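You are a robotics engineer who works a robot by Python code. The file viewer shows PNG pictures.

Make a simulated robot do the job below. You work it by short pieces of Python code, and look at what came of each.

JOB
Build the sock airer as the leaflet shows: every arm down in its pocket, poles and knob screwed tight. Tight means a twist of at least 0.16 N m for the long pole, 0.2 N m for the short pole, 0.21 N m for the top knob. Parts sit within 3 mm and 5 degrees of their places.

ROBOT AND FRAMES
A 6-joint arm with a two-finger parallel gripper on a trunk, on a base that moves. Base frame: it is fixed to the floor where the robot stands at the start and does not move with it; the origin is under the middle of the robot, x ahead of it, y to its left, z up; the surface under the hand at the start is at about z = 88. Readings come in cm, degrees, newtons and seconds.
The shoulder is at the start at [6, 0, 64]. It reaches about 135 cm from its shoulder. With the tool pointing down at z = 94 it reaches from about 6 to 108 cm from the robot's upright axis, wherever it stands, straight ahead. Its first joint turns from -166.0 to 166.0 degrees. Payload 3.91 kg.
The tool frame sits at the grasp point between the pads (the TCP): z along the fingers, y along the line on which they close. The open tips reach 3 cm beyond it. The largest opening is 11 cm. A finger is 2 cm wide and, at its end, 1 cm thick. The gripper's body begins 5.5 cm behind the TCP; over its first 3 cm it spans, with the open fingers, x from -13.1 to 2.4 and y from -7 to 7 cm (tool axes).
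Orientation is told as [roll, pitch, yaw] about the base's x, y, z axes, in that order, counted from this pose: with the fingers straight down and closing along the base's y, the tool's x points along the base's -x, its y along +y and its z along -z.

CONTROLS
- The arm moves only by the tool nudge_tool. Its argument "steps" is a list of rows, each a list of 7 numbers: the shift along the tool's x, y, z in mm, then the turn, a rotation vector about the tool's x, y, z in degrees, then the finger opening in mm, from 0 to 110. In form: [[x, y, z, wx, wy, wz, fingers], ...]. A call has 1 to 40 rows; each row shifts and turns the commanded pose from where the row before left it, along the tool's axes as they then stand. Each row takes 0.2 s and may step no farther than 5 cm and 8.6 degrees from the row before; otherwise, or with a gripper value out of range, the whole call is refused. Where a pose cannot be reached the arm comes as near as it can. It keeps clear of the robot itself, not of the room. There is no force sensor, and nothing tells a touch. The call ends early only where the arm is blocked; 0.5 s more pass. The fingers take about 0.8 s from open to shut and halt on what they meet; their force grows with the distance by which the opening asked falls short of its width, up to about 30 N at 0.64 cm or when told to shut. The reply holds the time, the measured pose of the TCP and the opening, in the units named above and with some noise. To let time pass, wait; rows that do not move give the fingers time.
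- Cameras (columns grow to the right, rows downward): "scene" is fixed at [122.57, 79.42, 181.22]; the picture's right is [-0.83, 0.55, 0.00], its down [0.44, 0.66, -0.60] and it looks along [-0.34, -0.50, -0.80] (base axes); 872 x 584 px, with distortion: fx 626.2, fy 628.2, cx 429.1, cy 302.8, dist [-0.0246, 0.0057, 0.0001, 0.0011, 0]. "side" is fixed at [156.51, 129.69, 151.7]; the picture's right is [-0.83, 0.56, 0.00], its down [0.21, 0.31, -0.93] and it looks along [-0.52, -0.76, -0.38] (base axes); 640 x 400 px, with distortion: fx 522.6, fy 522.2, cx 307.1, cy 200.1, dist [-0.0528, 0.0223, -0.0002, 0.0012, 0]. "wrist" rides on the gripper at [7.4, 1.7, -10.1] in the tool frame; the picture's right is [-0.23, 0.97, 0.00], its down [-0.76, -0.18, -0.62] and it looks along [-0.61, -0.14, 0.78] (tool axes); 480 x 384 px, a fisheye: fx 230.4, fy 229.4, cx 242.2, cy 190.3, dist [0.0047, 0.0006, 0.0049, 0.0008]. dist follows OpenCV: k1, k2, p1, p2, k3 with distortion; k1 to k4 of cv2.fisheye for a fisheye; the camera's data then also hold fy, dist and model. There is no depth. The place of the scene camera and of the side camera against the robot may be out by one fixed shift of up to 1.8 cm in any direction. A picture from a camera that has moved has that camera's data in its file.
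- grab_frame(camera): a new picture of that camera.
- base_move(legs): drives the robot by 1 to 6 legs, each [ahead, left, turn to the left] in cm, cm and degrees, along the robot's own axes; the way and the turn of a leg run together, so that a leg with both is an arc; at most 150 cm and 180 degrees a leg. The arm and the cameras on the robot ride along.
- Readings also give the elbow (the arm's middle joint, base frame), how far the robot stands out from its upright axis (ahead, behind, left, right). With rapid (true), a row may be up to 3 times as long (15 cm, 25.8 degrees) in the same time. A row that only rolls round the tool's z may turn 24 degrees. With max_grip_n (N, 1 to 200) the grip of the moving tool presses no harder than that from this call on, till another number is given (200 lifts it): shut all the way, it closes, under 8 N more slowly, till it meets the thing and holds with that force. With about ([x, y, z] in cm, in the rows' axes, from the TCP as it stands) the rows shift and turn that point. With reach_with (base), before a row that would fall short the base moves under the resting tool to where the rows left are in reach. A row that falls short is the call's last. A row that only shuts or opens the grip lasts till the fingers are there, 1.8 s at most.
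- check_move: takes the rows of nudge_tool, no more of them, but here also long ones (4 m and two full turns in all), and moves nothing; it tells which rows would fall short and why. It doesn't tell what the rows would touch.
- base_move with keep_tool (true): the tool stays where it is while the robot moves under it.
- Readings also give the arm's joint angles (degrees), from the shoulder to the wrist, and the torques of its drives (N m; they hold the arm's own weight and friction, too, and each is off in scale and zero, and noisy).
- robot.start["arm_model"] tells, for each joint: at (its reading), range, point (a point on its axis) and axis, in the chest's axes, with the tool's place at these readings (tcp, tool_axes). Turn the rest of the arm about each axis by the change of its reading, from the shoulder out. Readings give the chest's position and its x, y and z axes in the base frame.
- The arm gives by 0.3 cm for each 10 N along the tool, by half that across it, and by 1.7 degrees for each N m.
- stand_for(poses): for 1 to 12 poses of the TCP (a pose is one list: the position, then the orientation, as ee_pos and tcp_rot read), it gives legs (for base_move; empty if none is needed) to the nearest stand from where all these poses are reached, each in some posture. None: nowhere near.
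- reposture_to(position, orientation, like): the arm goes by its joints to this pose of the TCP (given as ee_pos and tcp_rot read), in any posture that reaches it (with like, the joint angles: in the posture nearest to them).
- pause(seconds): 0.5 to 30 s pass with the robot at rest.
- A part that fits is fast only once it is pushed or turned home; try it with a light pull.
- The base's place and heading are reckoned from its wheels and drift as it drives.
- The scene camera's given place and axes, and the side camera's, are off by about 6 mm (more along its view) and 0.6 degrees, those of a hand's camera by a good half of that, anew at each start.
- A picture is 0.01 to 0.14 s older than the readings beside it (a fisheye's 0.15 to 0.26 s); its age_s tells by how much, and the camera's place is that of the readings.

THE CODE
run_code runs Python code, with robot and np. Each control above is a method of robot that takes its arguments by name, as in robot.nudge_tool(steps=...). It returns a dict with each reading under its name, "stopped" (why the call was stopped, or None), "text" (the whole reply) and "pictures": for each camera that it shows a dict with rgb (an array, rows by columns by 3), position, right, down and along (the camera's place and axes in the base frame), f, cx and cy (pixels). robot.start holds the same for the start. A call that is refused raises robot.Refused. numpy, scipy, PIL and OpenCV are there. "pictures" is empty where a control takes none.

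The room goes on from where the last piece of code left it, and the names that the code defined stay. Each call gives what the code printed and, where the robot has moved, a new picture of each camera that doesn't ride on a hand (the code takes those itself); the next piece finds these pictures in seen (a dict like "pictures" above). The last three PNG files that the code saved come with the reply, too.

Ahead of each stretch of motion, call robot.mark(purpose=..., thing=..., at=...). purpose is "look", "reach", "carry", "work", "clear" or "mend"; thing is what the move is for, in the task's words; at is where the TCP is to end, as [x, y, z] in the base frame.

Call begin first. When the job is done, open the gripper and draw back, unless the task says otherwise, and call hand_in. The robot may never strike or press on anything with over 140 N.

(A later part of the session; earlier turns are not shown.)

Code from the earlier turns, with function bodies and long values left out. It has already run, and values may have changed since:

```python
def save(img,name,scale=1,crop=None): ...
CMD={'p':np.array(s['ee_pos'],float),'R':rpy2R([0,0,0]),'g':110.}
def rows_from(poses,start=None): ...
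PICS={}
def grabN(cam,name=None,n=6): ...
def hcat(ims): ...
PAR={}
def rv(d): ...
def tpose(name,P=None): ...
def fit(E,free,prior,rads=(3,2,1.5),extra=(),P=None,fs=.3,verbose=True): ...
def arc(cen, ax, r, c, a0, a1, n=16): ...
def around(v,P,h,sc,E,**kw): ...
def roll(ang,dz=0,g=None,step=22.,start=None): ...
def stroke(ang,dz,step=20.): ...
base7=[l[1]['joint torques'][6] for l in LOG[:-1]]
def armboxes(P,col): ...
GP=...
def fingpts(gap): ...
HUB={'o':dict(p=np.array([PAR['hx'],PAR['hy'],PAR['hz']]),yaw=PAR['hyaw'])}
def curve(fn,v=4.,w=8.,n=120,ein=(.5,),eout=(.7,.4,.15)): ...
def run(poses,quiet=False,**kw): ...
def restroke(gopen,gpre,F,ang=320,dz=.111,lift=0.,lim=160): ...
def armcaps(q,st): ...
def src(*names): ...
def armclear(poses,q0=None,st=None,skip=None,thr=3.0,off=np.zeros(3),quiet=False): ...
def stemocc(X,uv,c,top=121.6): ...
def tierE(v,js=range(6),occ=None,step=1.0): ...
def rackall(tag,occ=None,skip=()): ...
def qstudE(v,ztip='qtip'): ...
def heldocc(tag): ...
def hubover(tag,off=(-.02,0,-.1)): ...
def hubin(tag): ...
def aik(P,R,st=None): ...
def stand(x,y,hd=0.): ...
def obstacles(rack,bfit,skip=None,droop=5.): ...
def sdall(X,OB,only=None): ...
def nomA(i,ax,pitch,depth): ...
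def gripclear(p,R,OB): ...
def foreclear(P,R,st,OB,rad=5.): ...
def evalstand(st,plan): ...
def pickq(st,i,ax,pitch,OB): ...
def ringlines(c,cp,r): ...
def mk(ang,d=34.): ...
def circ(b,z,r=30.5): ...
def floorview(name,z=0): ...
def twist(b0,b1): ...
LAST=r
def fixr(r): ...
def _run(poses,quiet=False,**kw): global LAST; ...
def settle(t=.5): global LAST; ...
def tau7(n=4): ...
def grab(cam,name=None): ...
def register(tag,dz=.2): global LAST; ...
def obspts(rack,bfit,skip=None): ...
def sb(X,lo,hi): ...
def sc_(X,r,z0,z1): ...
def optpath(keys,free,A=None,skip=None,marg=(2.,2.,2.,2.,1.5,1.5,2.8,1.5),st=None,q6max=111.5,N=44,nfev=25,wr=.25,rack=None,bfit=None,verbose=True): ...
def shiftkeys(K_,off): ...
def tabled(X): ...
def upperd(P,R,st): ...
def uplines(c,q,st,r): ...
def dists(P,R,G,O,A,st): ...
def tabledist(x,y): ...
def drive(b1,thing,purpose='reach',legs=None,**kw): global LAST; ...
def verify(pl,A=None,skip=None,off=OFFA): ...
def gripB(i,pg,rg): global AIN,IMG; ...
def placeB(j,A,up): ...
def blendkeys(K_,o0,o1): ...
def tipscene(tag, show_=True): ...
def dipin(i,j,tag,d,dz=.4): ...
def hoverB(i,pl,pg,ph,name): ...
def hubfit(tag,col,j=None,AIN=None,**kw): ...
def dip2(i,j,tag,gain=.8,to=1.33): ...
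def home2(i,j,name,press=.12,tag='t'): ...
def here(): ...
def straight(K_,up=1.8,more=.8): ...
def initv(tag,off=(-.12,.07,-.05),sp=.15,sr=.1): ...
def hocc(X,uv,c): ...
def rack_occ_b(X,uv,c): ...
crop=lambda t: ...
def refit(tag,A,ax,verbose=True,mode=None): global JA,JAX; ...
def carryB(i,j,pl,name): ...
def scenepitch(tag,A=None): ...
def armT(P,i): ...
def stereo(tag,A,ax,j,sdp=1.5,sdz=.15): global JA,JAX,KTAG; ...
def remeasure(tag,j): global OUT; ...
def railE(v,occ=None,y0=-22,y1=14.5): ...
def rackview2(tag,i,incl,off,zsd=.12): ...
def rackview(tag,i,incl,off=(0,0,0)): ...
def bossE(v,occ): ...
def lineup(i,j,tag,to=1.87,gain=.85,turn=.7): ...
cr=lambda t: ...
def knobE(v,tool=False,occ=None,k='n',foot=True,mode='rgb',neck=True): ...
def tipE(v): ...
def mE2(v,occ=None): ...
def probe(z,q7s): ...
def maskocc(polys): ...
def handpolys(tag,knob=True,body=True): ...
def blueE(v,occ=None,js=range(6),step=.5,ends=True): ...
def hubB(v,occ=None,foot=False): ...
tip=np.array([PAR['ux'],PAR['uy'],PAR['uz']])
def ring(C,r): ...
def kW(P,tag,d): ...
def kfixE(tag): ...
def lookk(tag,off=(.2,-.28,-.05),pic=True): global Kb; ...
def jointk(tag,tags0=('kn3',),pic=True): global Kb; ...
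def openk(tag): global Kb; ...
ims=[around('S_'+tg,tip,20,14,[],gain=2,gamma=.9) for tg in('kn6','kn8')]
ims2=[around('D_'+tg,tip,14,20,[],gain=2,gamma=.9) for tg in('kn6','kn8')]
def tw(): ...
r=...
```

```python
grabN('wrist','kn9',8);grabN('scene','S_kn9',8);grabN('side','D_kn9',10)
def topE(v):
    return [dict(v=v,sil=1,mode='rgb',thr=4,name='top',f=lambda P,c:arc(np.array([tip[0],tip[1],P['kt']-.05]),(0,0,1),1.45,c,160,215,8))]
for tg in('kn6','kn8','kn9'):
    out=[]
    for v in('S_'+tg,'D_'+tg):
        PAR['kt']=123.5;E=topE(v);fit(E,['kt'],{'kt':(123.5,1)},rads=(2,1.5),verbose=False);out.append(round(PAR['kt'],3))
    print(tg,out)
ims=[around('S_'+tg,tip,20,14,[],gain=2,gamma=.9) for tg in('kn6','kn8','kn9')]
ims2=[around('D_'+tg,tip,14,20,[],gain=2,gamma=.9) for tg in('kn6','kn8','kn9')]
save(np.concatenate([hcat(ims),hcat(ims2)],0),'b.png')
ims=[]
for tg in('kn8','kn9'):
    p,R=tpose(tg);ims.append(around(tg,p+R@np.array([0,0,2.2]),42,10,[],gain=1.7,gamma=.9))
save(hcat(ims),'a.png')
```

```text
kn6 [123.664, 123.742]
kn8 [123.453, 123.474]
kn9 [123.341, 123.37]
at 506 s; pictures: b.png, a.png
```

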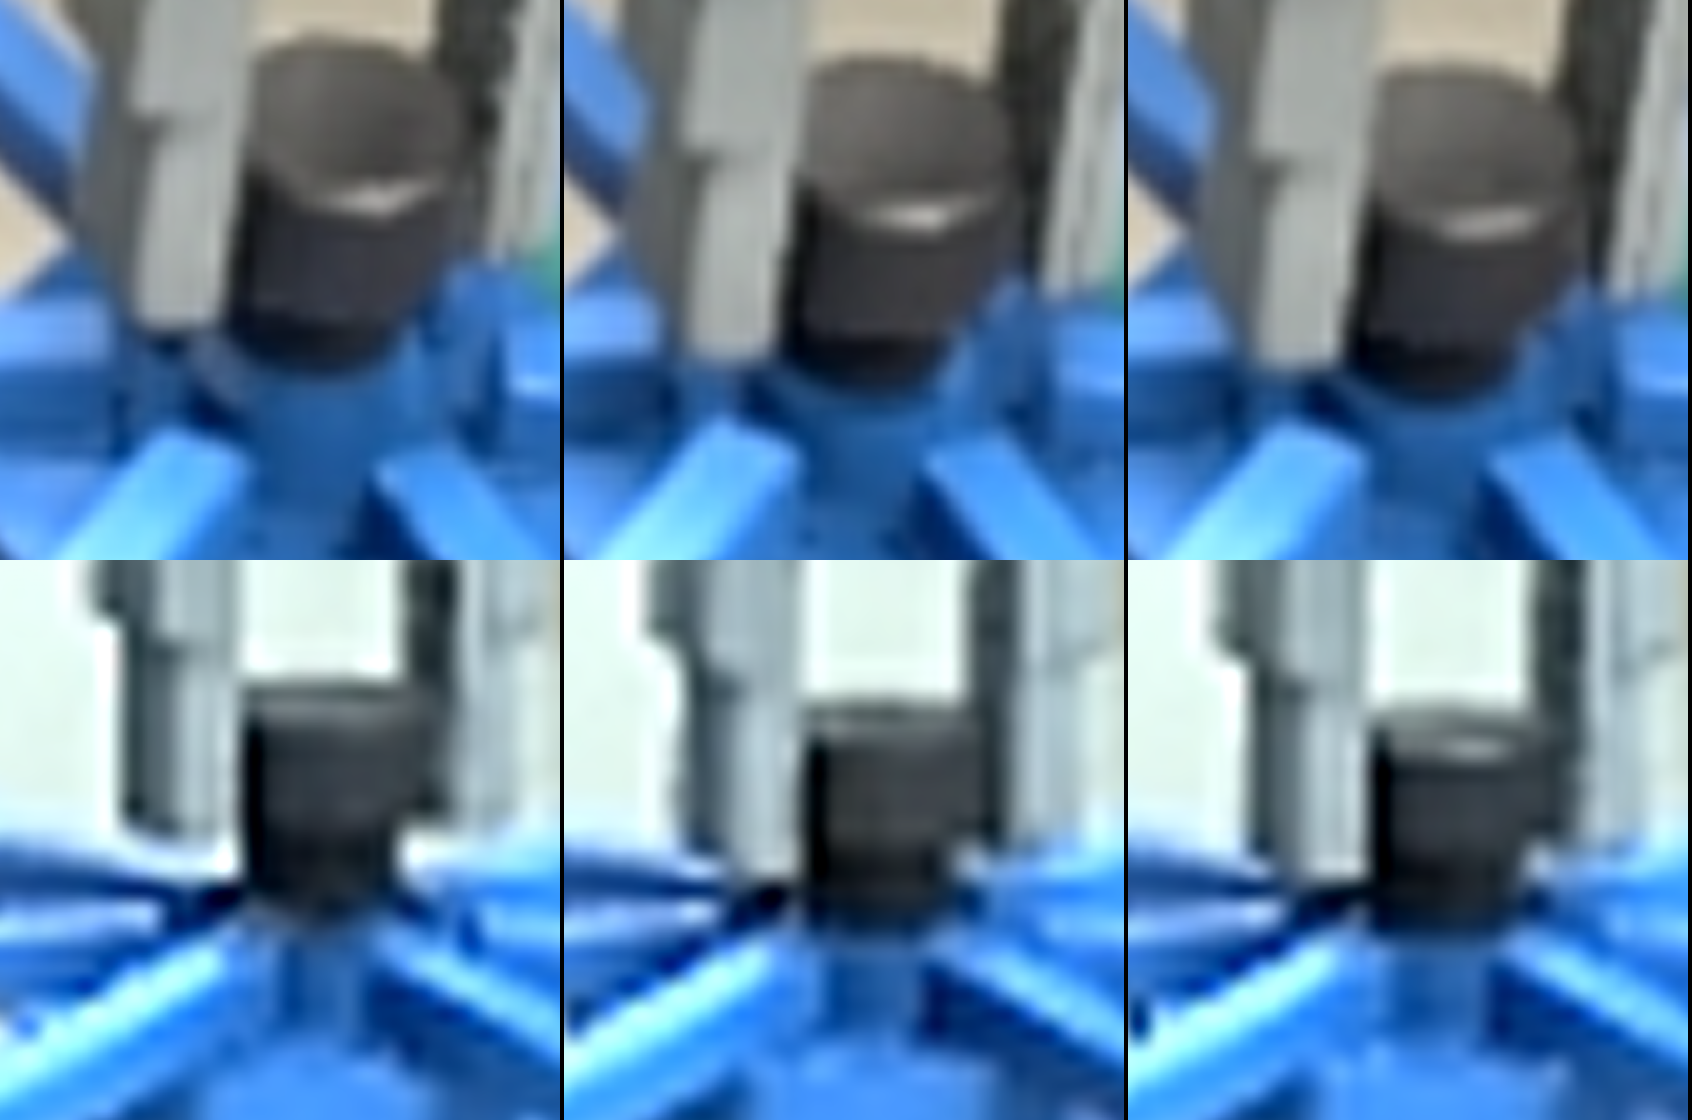

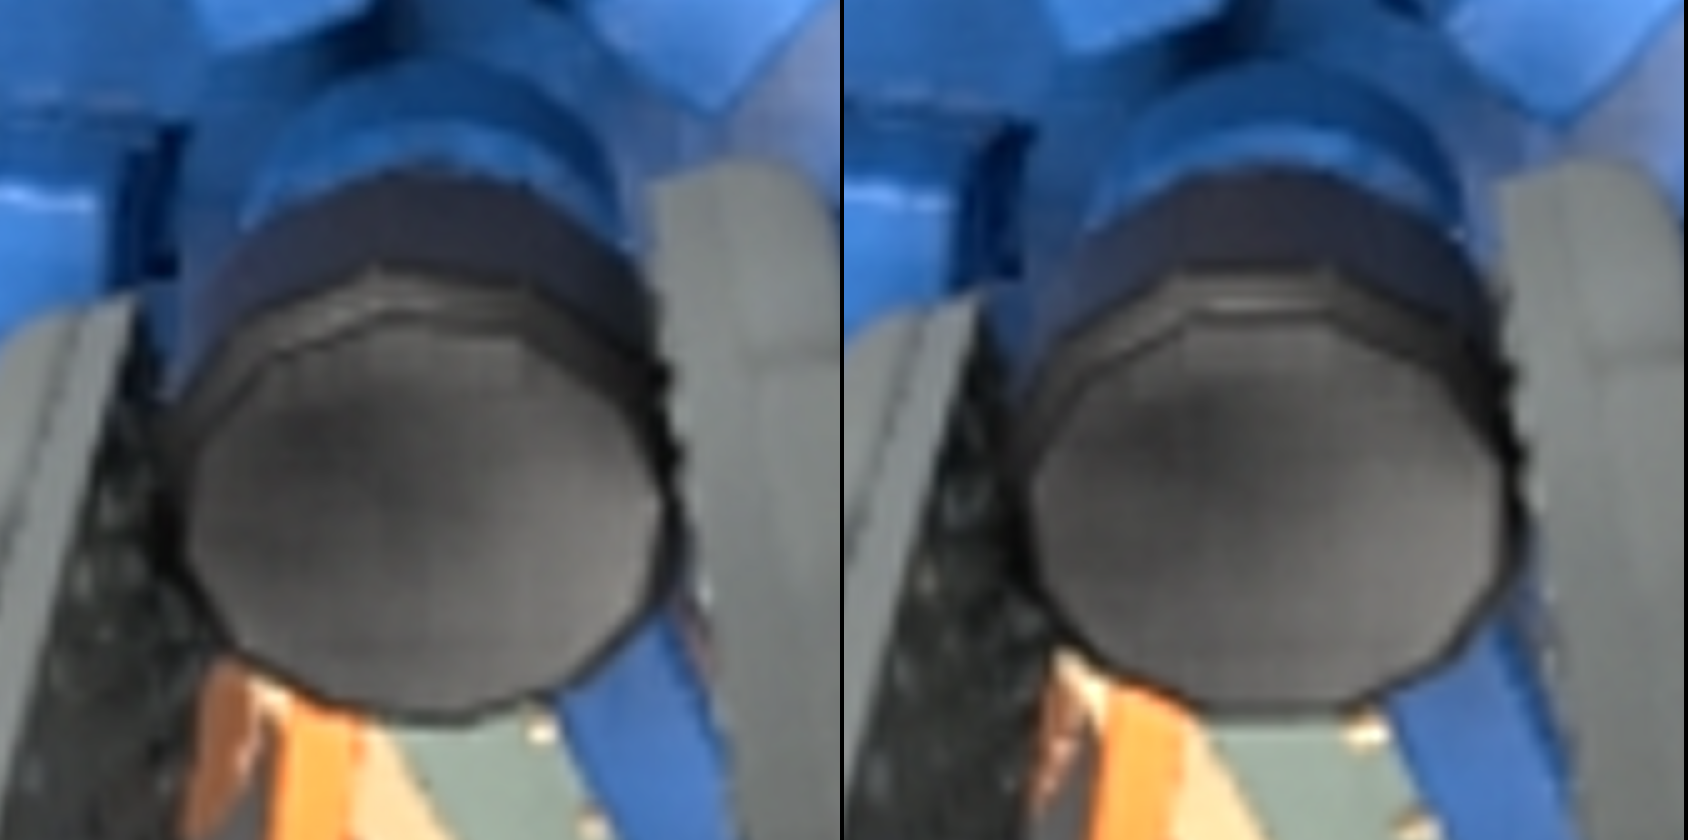

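```python
robot.mark(purpose='work',thing='top knob',at=[65.47,19.13,124.6])
r=restroke(42,37,20,ang=46,dz=.0,lift=0.,lim=146)
print('twist',round(tw(),2),r['stopped'])
while not r['stopped'] and LAST['joint angles'][6]<135:
    if tw()>.12:
        if tau7(2)>.12:break
    r=stroke(min(46,146-LAST['joint angles'][6]),.012,step=23);print('twist',round(tw(),2))
```

```text
t 511.7 pos [ 65.283  19.412 124.57 ] rot [  0.2   -0.1  138.09] gap 3.07 | err [-0.077 -0.181  0.178] [-0.08  0.21  0.56]
   q [-26.4, 5.9, 0.0, 64.3, 0.1, 109.9, -100.1] tau [1.93, -40.32, 1.53, -22.04, -0.12, 0.14, 0.07]
twist 0.2 None
tau7 [0.07, 0.05, 0.11] twist 0.20
at 513 s; pictures: scene, side
```

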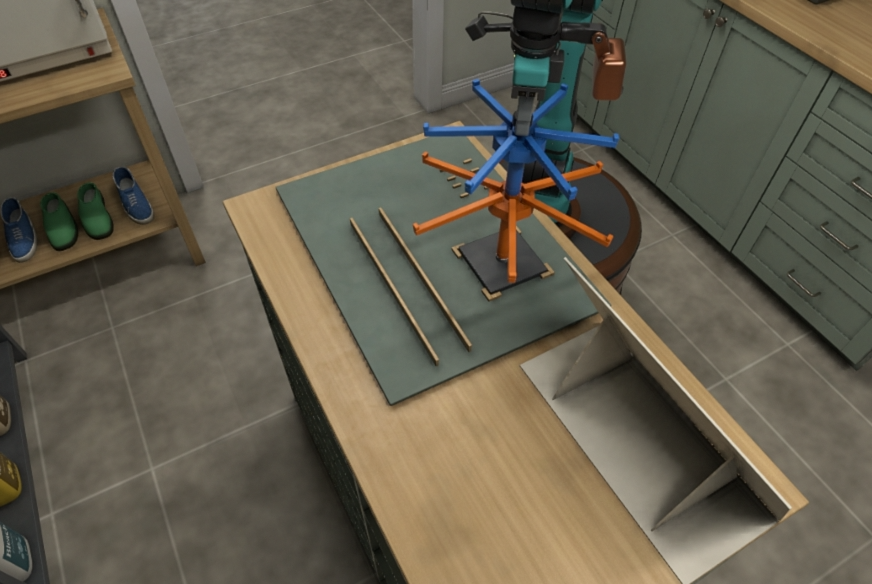

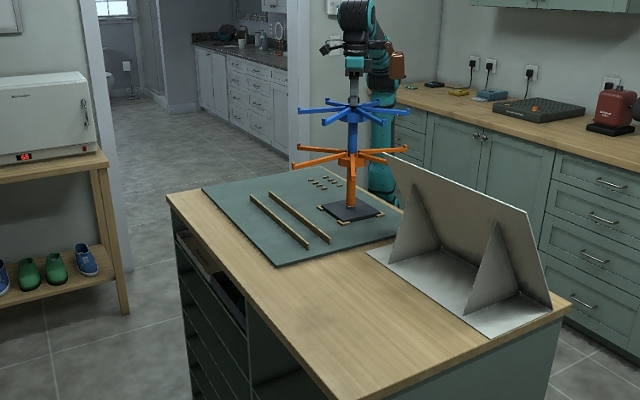

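```python
grabN('wrist','kn10',8)
robot.mark(purpose='work',thing='top knob',at=[65.47,19.13,124.6])
r=run([(CMD['p'],CMD['R'],0)]+roll(12,0,step=6),max_grip_n=200)
t=tau7(5)
grabN('wrist','kn11',8)
ims=[]
for tg in('kn10','kn11'):
    p,R=tpose(tg);ims.append(around(tg,p+R@np.array([0,0,2.2]),42,10,[],gain=2.2,gamma=.8))
save(hcat(ims),'a.png')
```

```text
t 513.7 pos [ 65.402  19.291 124.65 ] rot [  0.2   -0.1  126.39] gap 3.06 | err [ 0.042 -0.302  0.258] [-0.04  0.22  0.86]
   q [-26.3, 5.9, 0.0, 64.2, 0.1, 109.9, -88.6] tau [0.96, -39.79, 1.64, -22.24, -0.19, -0.18, 0.31]
tau7 [0.31, 0.21, 0.05, -0.03, 0.02, 0.06] twist 0.23
at 517 s; pictures: scene, side, a.png
```

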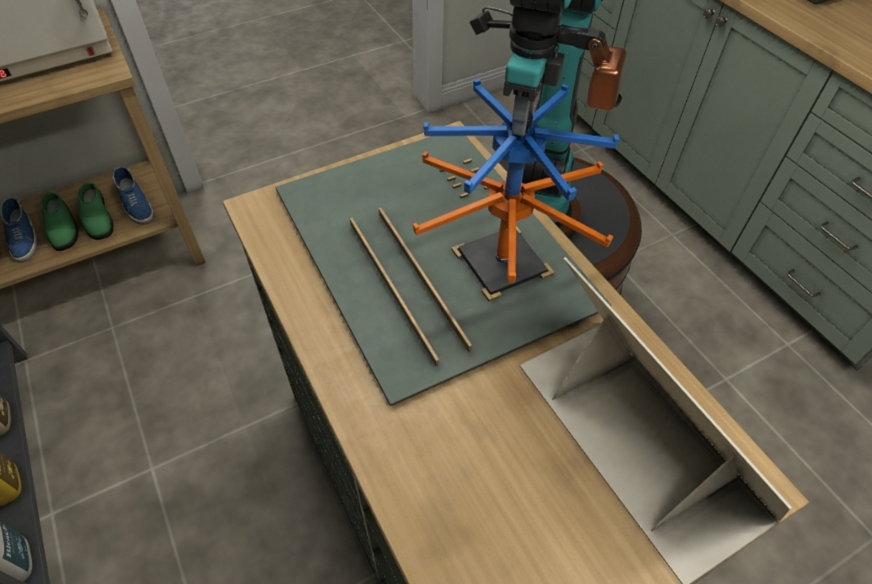

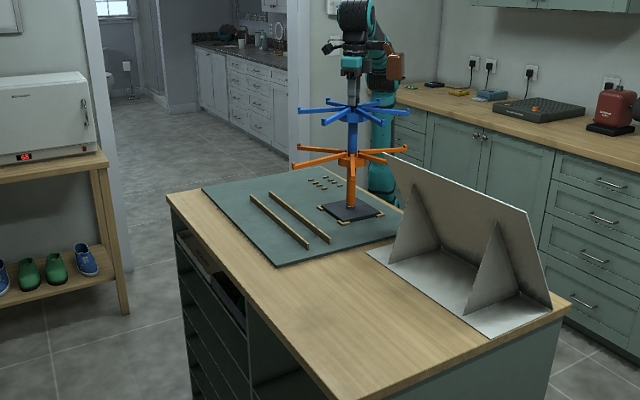

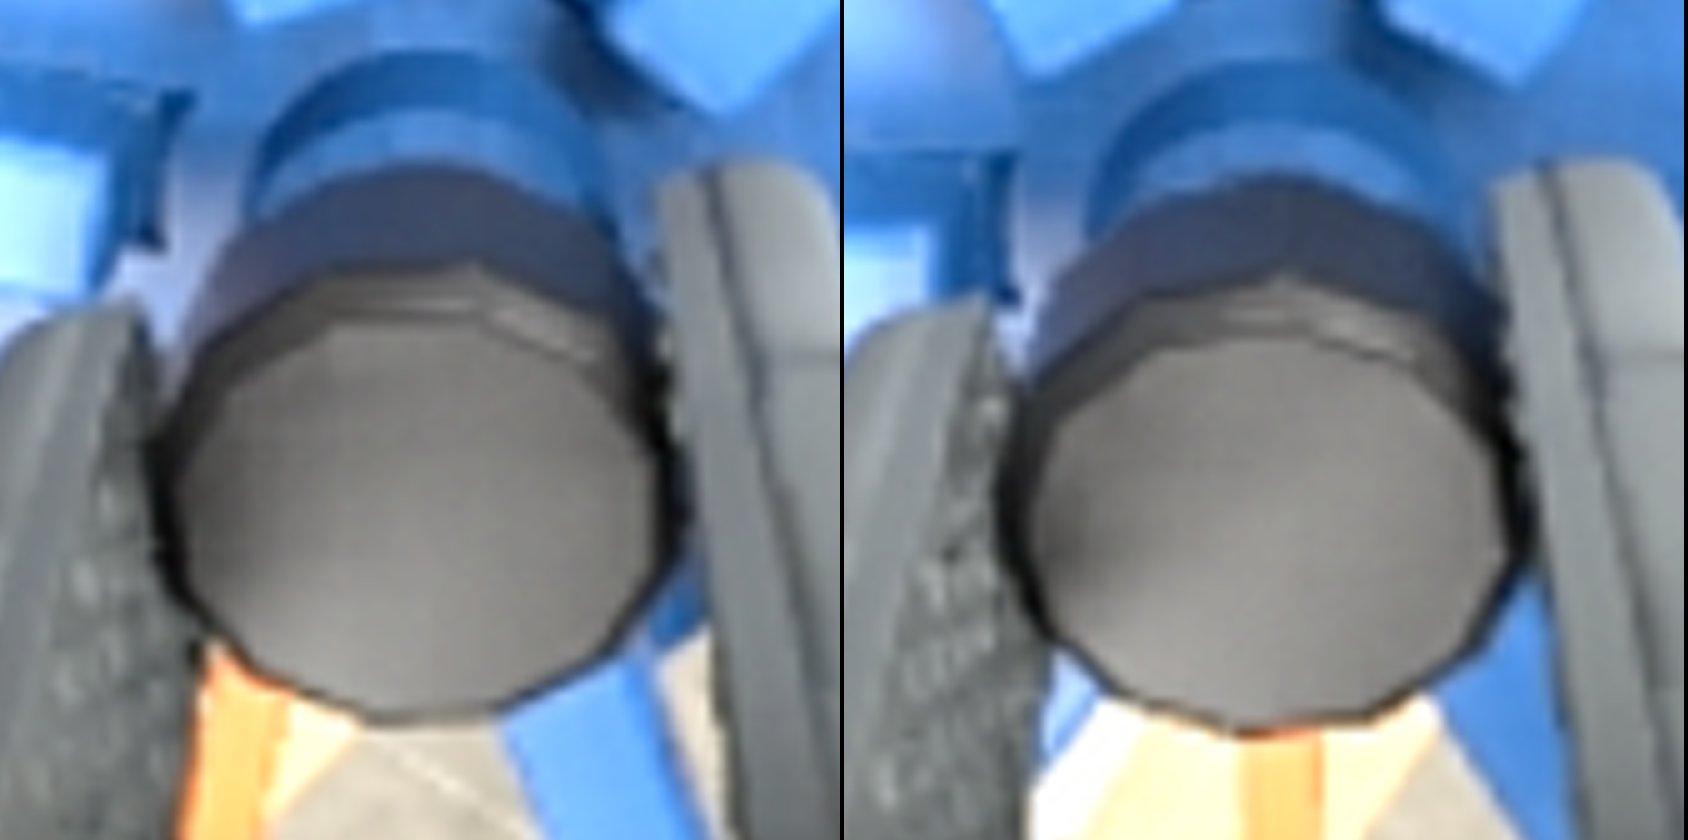

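```python
p0=CMD['p'].copy();R0=CMD['R'].copy()
u=np.array([.815,.579,0]);tn=np.cross([0,0,1],u)   # outward, and to the left
from scipy.interpolate import BSpline
def path(K):
    C=np.array(K,float);t=np.r_[0,0,np.linspace(0,1,len(C)-1),1,1];sp_=BSpline(t,C,2)
    def fn(s):
        b,z,a,g=sp_(s);return p0-u*b+[0,0,z],rv(-tn*a)@R0,float(g)
    return curve(fn)
K=[(0,0,0,46),(0,2.,0,50),(0,4.2,2,55),(6,6.2,8,60),(16,7,14,60),(28,7,18,60)]
pl=[(p0,R0,46)]+path(K)
P=np.array([x[0] for x in pl]);R=np.array([x[1] for x in pl])
Q=aik(P,R)[0]
for p,q,x in zip(P,Q,pl):print(p.round(1),q.round(0),x[1][:,2].round(2),round(x[2]))
print(robot.check_move(steps=rows_from(pl))['text'])
# clearance of hand points to the airer (arm tops under z=121.5, knob cylinder)
off=np.array([.1,-.42,.25])
def dair(Y):
    r=np.hypot(Y[:,0]-tip[0],Y[:,1]-tip[1])
    dk=np.hypot(np.maximum(r-1.6,0),np.maximum(Y[:,2]-123.35,0))
    da=np.hypot(np.maximum(r-21,0),np.maximum(Y[:,2]-121.2,0))
    return dk.min(),da.min()
for k,(p,R_,g) in enumerate(pl):
    parts=dict(GP);parts['fing']=fingpts(g)
    d={n:dair(X@R_.T+p+off) for n,X in parts.items()}
    print(k,'fing',np.round(d['fing'],1),'others',round(min(min(v) for n,v in d.items() if n!='fing'),1))
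```

```text
[ 65.4  19.6 124.4] [-26.   6.   0.  64.   0. 109. -88.] [ 0.  0. -1.] 46
[ 65.4  19.6 126.2] [-26.   7.   0.  61.   0. 111. -88.] [ 0.  0. -1.] 50
[ 64.   18.6 129.1] [-26.   6.   0.  60.  -0. 111. -87.] [ 0.05  0.04 -1.  ] 56
[ 61.2  16.6 130.2] [-27.   1.   0.  64.  -0. 108. -87.] [ 0.1   0.07 -0.99] 59
[ 58.2  14.5 130.8] [-27.  -3.   0.  68.  -1. 106. -87.] [ 0.14  0.1  -0.99] 60
[ 55.2  12.4 131.1] [-27.  -7.   0.  72.  -1. 104. -87.] [ 0.17  0.12 -0.98] 60
[ 52.3  10.3 131.2] [-28. -11.   0.  75.  -1. 102. -87.] [ 0.19  0.14 -0.97] 60
[ 49.3   8.2 131.3] [-28. -15.   0.  78.  -1. 102. -86.] [ 0.21  0.15 -0.97] 60
[ 46.3   6.  131.4] [-29. -19.   0.  81.  -1. 101. -86.] [ 0.23  0.16 -0.96] 60
[ 44.2   4.6 131.4] [-29. -21.   0.  83.  -2. 101. -85.] [ 0.24  0.17 -0.95] 60
[ 43.    3.7 131.4] [-30. -22.   0.  84.  -2. 101. -85.] [ 0.25  0.18 -0.95] 60
[ 42.5   3.4 131.4] [-30. -23.   0.  84.  -2. 101. -85.] [ 0.25  0.18 -0.95] 60
every row is in reach
0 fing [0.7 0.4] others 6.8
1 fing [0.9 2.3] others 8.6
2 fing [3.2 4.9] others 11.5
3 fing [4.5 5.8] others 13.0
4 fing [6.  6.2] others 14.1
5 fing [8.6 6.4] others 14.3
6 fing [11.6  6.4] others 14.4
7 fing [14.9  6.7] others 14.9
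8 fing [18.3  8. ] others 15.9
9 fing [20.7  8.6] others 16.7
10 fing [22.1  8.9] others 17.3
11 fing [22.7  9.1] others 17.6
at 517 s; pictures: scene, side
```

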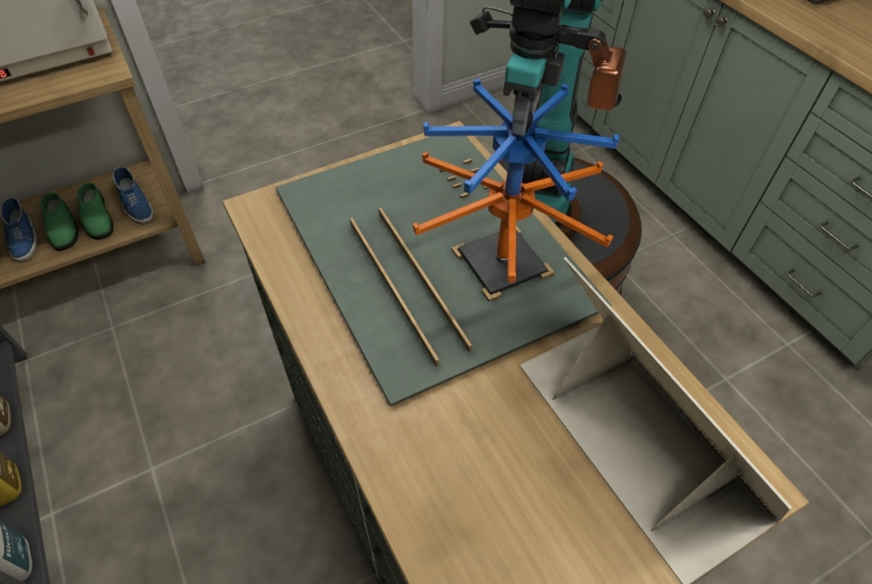

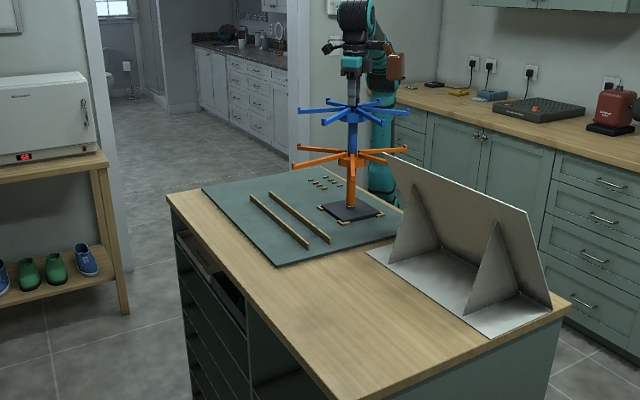

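```python
K=[(0,0,0,46),(0,2.2,0,50),(0,5.2,3,58),(7,8,11,65),(18,10,19,70),(32,10.5,24,70)]
pl=[(p0,R0,46)]+path(K)
P=np.array([x[0] for x in pl]);R=np.array([x[1] for x in pl]);Q,_,_,el=aik(P,R)
print('q6 max',Q[:,5].max().round(1),'elbow end',el[-1].round(0))
cm=robot.check_move(steps=rows_from(pl))['text'];print(cm)
ds=[dair(fingpts(g)@R_.T+p+off) for p,R_,g in pl];print(np.round(ds,1).tolist())
if 'every row is in reach' in cm and Q[:,5].max()<114:
    robot.mark(purpose='clear',thing='top knob',at=[float(x) for x in P[-1]])
    r=run(pl);print(r['stopped'])
    settle();grabN('wrist','fin',8);grabN('scene','S_fin',10);grabN('side','D_fin',10)
    save(PICS['fin']['rgb'],'a.png',scale=3)
    ctr=np.array([tip[0],tip[1],107.])
    save(hcat([around('S_fin',ctr,125,4,[]),around('D_fin',ctr,84,6,[])]),'b.png')
```

```text
q6 max 111.7 elbow end [  1. -33. 119.]
every row is in reach
[[0.7, 0.4], [0.9, 2.3], [3.9, 5.5], [5.8, 6.9], [7.5, 7.7], [10.0, 8.3], [12.9, 8.7], [16.0, 9.2], [19.4, 10.5], [22.9, 12.4], [25.3, 13.3], [26.8, 13.9], [27.3, 14.2]]
t 521.2 pos [ 39.38    0.866 135.11 ] rot [-23.8   -0.   125.49] gap 6.96 | err [ 0.1   -0.199  0.218] [-41.46 -29.37 114.73]
   q [-31.3, -26.0, 0.0, 81.7, -3.1, 100.6, -83.8] tau [-1.65, 7.43, 2.35, -20.98, -0.01, -0.84, -0.1]
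None
at 522 s; pictures: scene, side, a.png
```

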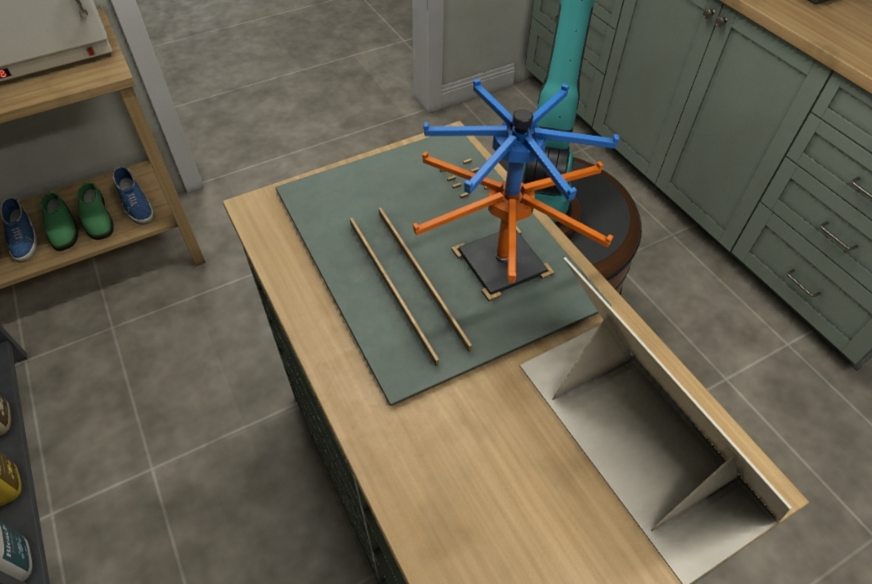

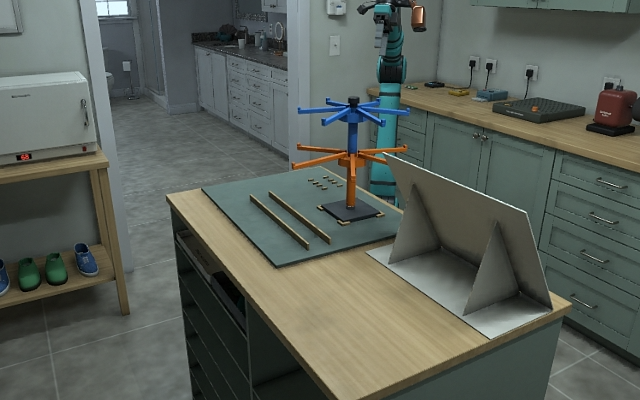

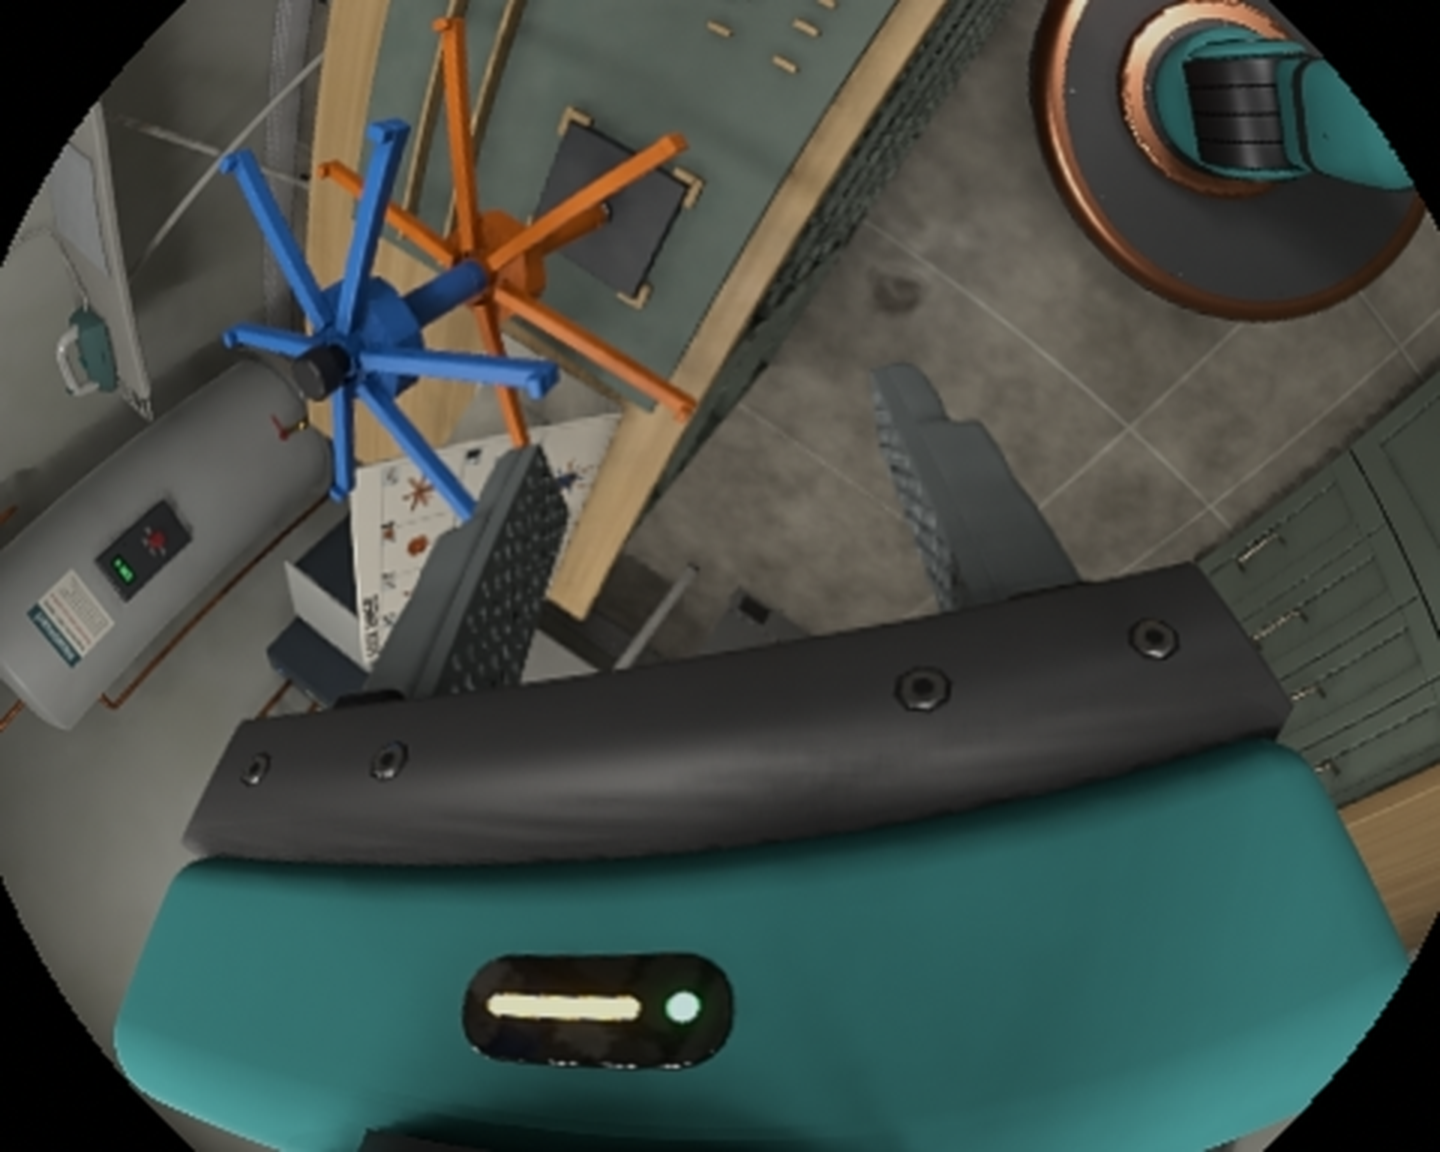

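```python
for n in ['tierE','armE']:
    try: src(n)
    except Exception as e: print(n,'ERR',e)
print([ (k,round(v,2)) for k,v in PAR.items() if k[:2] in('G0','F0')])
ctr=np.array([tip[0],tip[1],107.])
save(hcat([around('S_fin',ctr,112,4,[],gain=1.2),around('D_fin',ctr,75,6,[],gain=1.2)]),'a.png')
print([k for k in PICS][:60])
```

```text
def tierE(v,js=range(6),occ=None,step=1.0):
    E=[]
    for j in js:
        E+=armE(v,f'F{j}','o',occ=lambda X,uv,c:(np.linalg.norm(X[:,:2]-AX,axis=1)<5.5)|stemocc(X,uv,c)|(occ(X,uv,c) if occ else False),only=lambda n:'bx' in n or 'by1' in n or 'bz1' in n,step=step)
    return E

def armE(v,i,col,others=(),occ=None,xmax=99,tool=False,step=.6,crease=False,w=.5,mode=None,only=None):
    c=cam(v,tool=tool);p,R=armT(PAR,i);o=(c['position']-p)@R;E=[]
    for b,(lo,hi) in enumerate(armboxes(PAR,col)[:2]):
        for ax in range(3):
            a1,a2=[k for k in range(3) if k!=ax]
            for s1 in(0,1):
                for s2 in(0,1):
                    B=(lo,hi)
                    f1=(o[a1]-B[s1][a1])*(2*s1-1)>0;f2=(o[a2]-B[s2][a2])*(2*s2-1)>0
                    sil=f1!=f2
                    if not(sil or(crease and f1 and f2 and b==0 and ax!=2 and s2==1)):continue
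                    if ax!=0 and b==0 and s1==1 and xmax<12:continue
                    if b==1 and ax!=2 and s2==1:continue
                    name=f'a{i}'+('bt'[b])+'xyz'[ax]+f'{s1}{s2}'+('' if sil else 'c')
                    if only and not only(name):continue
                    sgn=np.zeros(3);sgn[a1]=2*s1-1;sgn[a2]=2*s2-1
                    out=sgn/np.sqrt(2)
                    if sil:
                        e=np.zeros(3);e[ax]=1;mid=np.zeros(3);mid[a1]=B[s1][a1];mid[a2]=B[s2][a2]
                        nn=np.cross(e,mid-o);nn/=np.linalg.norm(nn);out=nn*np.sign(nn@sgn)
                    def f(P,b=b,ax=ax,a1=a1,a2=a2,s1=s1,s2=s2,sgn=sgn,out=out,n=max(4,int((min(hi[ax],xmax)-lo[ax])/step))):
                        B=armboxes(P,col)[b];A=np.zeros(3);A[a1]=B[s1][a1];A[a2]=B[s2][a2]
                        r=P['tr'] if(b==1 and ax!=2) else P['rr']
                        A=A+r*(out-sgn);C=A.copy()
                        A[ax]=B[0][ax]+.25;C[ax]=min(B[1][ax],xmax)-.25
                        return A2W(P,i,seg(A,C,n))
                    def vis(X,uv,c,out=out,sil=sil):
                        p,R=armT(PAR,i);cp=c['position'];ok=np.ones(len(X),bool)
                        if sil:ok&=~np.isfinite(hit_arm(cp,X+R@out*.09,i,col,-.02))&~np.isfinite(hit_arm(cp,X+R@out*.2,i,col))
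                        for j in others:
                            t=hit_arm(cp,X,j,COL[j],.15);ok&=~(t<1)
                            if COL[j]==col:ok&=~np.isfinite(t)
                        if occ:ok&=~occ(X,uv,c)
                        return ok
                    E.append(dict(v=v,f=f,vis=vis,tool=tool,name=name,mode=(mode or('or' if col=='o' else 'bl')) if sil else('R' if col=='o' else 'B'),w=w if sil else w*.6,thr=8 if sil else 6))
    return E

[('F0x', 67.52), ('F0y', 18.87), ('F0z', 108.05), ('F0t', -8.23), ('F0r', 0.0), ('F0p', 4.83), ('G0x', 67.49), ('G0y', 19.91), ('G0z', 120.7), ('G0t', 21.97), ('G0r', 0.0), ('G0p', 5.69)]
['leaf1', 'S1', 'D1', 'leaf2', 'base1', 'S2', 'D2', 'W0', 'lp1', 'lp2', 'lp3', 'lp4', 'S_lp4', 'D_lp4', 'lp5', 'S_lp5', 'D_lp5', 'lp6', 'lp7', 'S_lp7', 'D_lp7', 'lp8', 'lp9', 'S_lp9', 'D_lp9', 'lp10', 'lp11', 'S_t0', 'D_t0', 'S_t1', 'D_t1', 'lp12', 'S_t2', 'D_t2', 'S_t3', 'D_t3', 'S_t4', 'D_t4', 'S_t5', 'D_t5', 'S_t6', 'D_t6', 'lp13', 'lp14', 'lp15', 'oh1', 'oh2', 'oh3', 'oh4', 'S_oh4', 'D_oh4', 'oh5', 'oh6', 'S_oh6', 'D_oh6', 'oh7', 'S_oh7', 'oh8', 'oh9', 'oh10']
at 522 s; pictures: a.png
```

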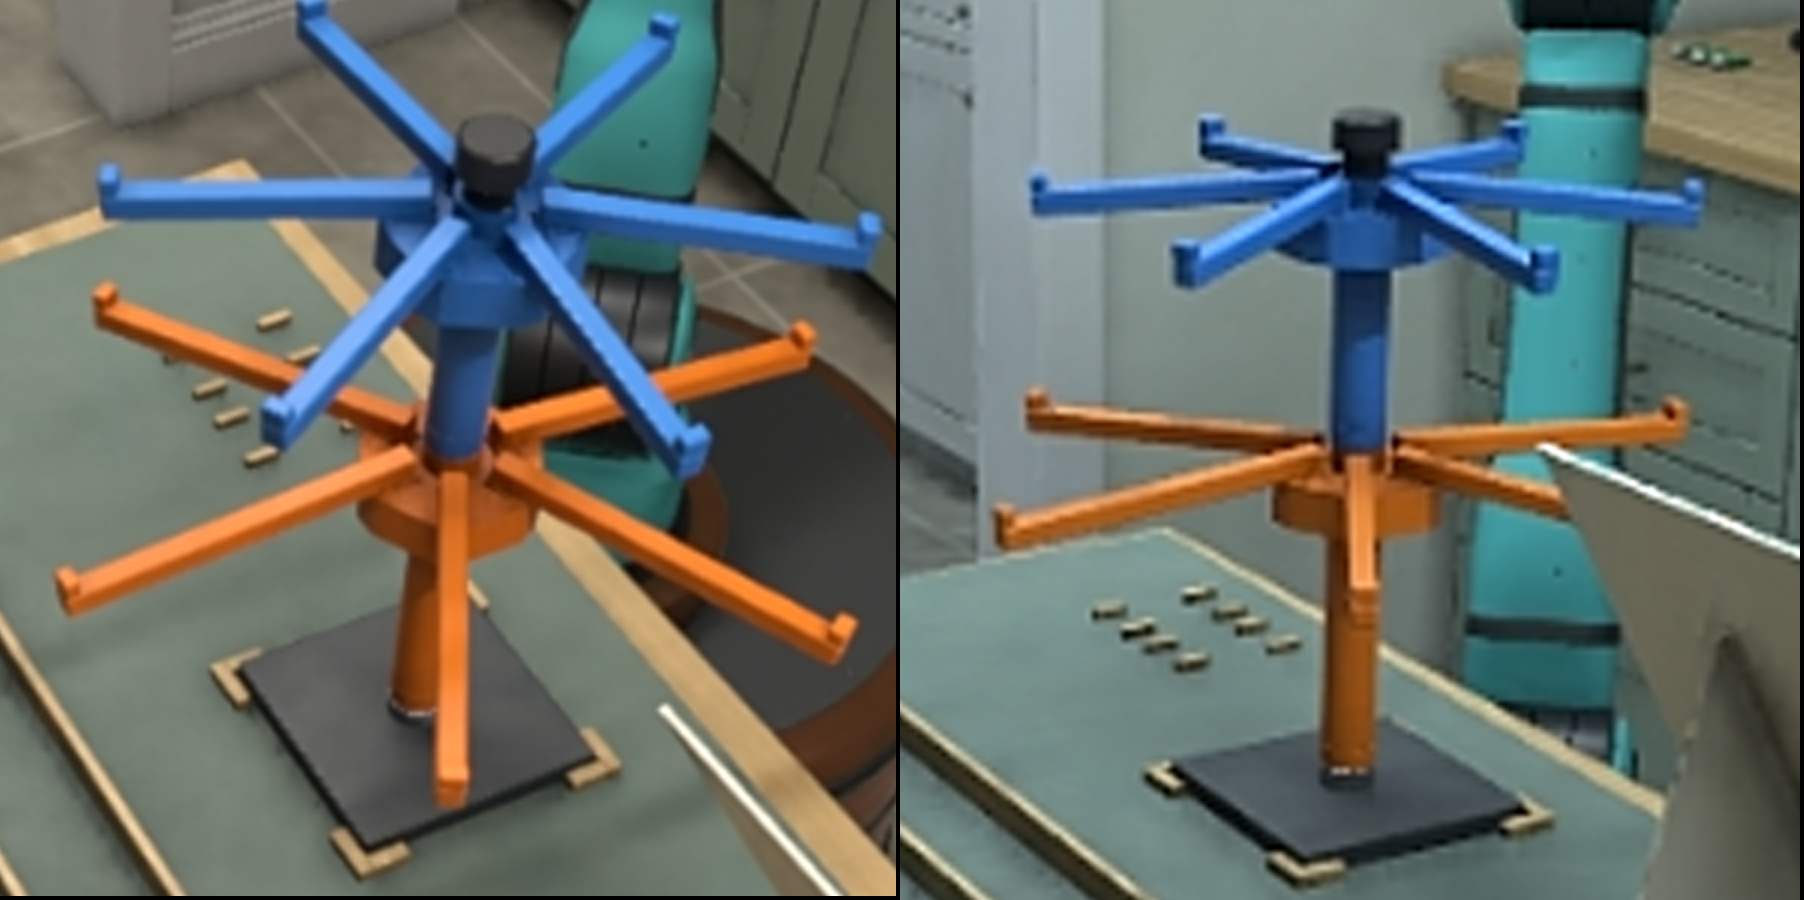

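```python
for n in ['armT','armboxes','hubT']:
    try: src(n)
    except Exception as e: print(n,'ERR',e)
for t in 'FG':
    for j in range(6):print(t,j,[round(PAR[f'{t}{j}{k}'],2) for k in 'xyztrp'])
print(HUB)
print({c:[np.round(b,2).tolist() for b in armboxes(PAR,c)] for c in 'ob'})
save(PICS['leaf2']['rgb'],'a.png',scale=3.5)
save(PICS['leaf1']['rgb'],'b.png',scale=3.5)
```

```text
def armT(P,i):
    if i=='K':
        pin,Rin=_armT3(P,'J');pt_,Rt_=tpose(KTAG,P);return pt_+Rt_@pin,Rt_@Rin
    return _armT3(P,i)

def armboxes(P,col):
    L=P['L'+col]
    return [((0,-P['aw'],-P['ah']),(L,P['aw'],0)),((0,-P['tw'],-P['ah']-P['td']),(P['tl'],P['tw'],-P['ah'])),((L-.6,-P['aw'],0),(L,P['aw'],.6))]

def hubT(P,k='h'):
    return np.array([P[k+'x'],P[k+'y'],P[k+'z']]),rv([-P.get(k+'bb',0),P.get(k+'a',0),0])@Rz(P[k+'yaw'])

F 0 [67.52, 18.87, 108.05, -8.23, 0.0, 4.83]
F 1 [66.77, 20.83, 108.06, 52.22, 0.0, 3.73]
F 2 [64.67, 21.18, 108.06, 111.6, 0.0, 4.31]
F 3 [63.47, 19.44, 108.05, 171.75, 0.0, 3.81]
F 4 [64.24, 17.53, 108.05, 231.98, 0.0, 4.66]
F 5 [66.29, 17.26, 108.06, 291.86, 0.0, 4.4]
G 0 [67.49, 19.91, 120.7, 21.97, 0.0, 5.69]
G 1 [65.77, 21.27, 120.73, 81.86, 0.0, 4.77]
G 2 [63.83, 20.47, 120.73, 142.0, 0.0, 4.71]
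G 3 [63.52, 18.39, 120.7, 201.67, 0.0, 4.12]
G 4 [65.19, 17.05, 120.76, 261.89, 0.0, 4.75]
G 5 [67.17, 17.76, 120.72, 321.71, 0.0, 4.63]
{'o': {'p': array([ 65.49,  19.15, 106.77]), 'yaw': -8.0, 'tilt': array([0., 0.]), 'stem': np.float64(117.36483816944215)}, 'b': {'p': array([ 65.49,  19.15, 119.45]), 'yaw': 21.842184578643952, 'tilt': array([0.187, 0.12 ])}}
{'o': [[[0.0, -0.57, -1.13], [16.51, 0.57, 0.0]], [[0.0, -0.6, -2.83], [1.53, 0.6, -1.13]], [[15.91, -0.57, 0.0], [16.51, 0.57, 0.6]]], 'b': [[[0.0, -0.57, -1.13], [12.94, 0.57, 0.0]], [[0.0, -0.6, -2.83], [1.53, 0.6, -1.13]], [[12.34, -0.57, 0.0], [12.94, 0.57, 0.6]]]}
at 522 s; pictures: a.png, b.png
```

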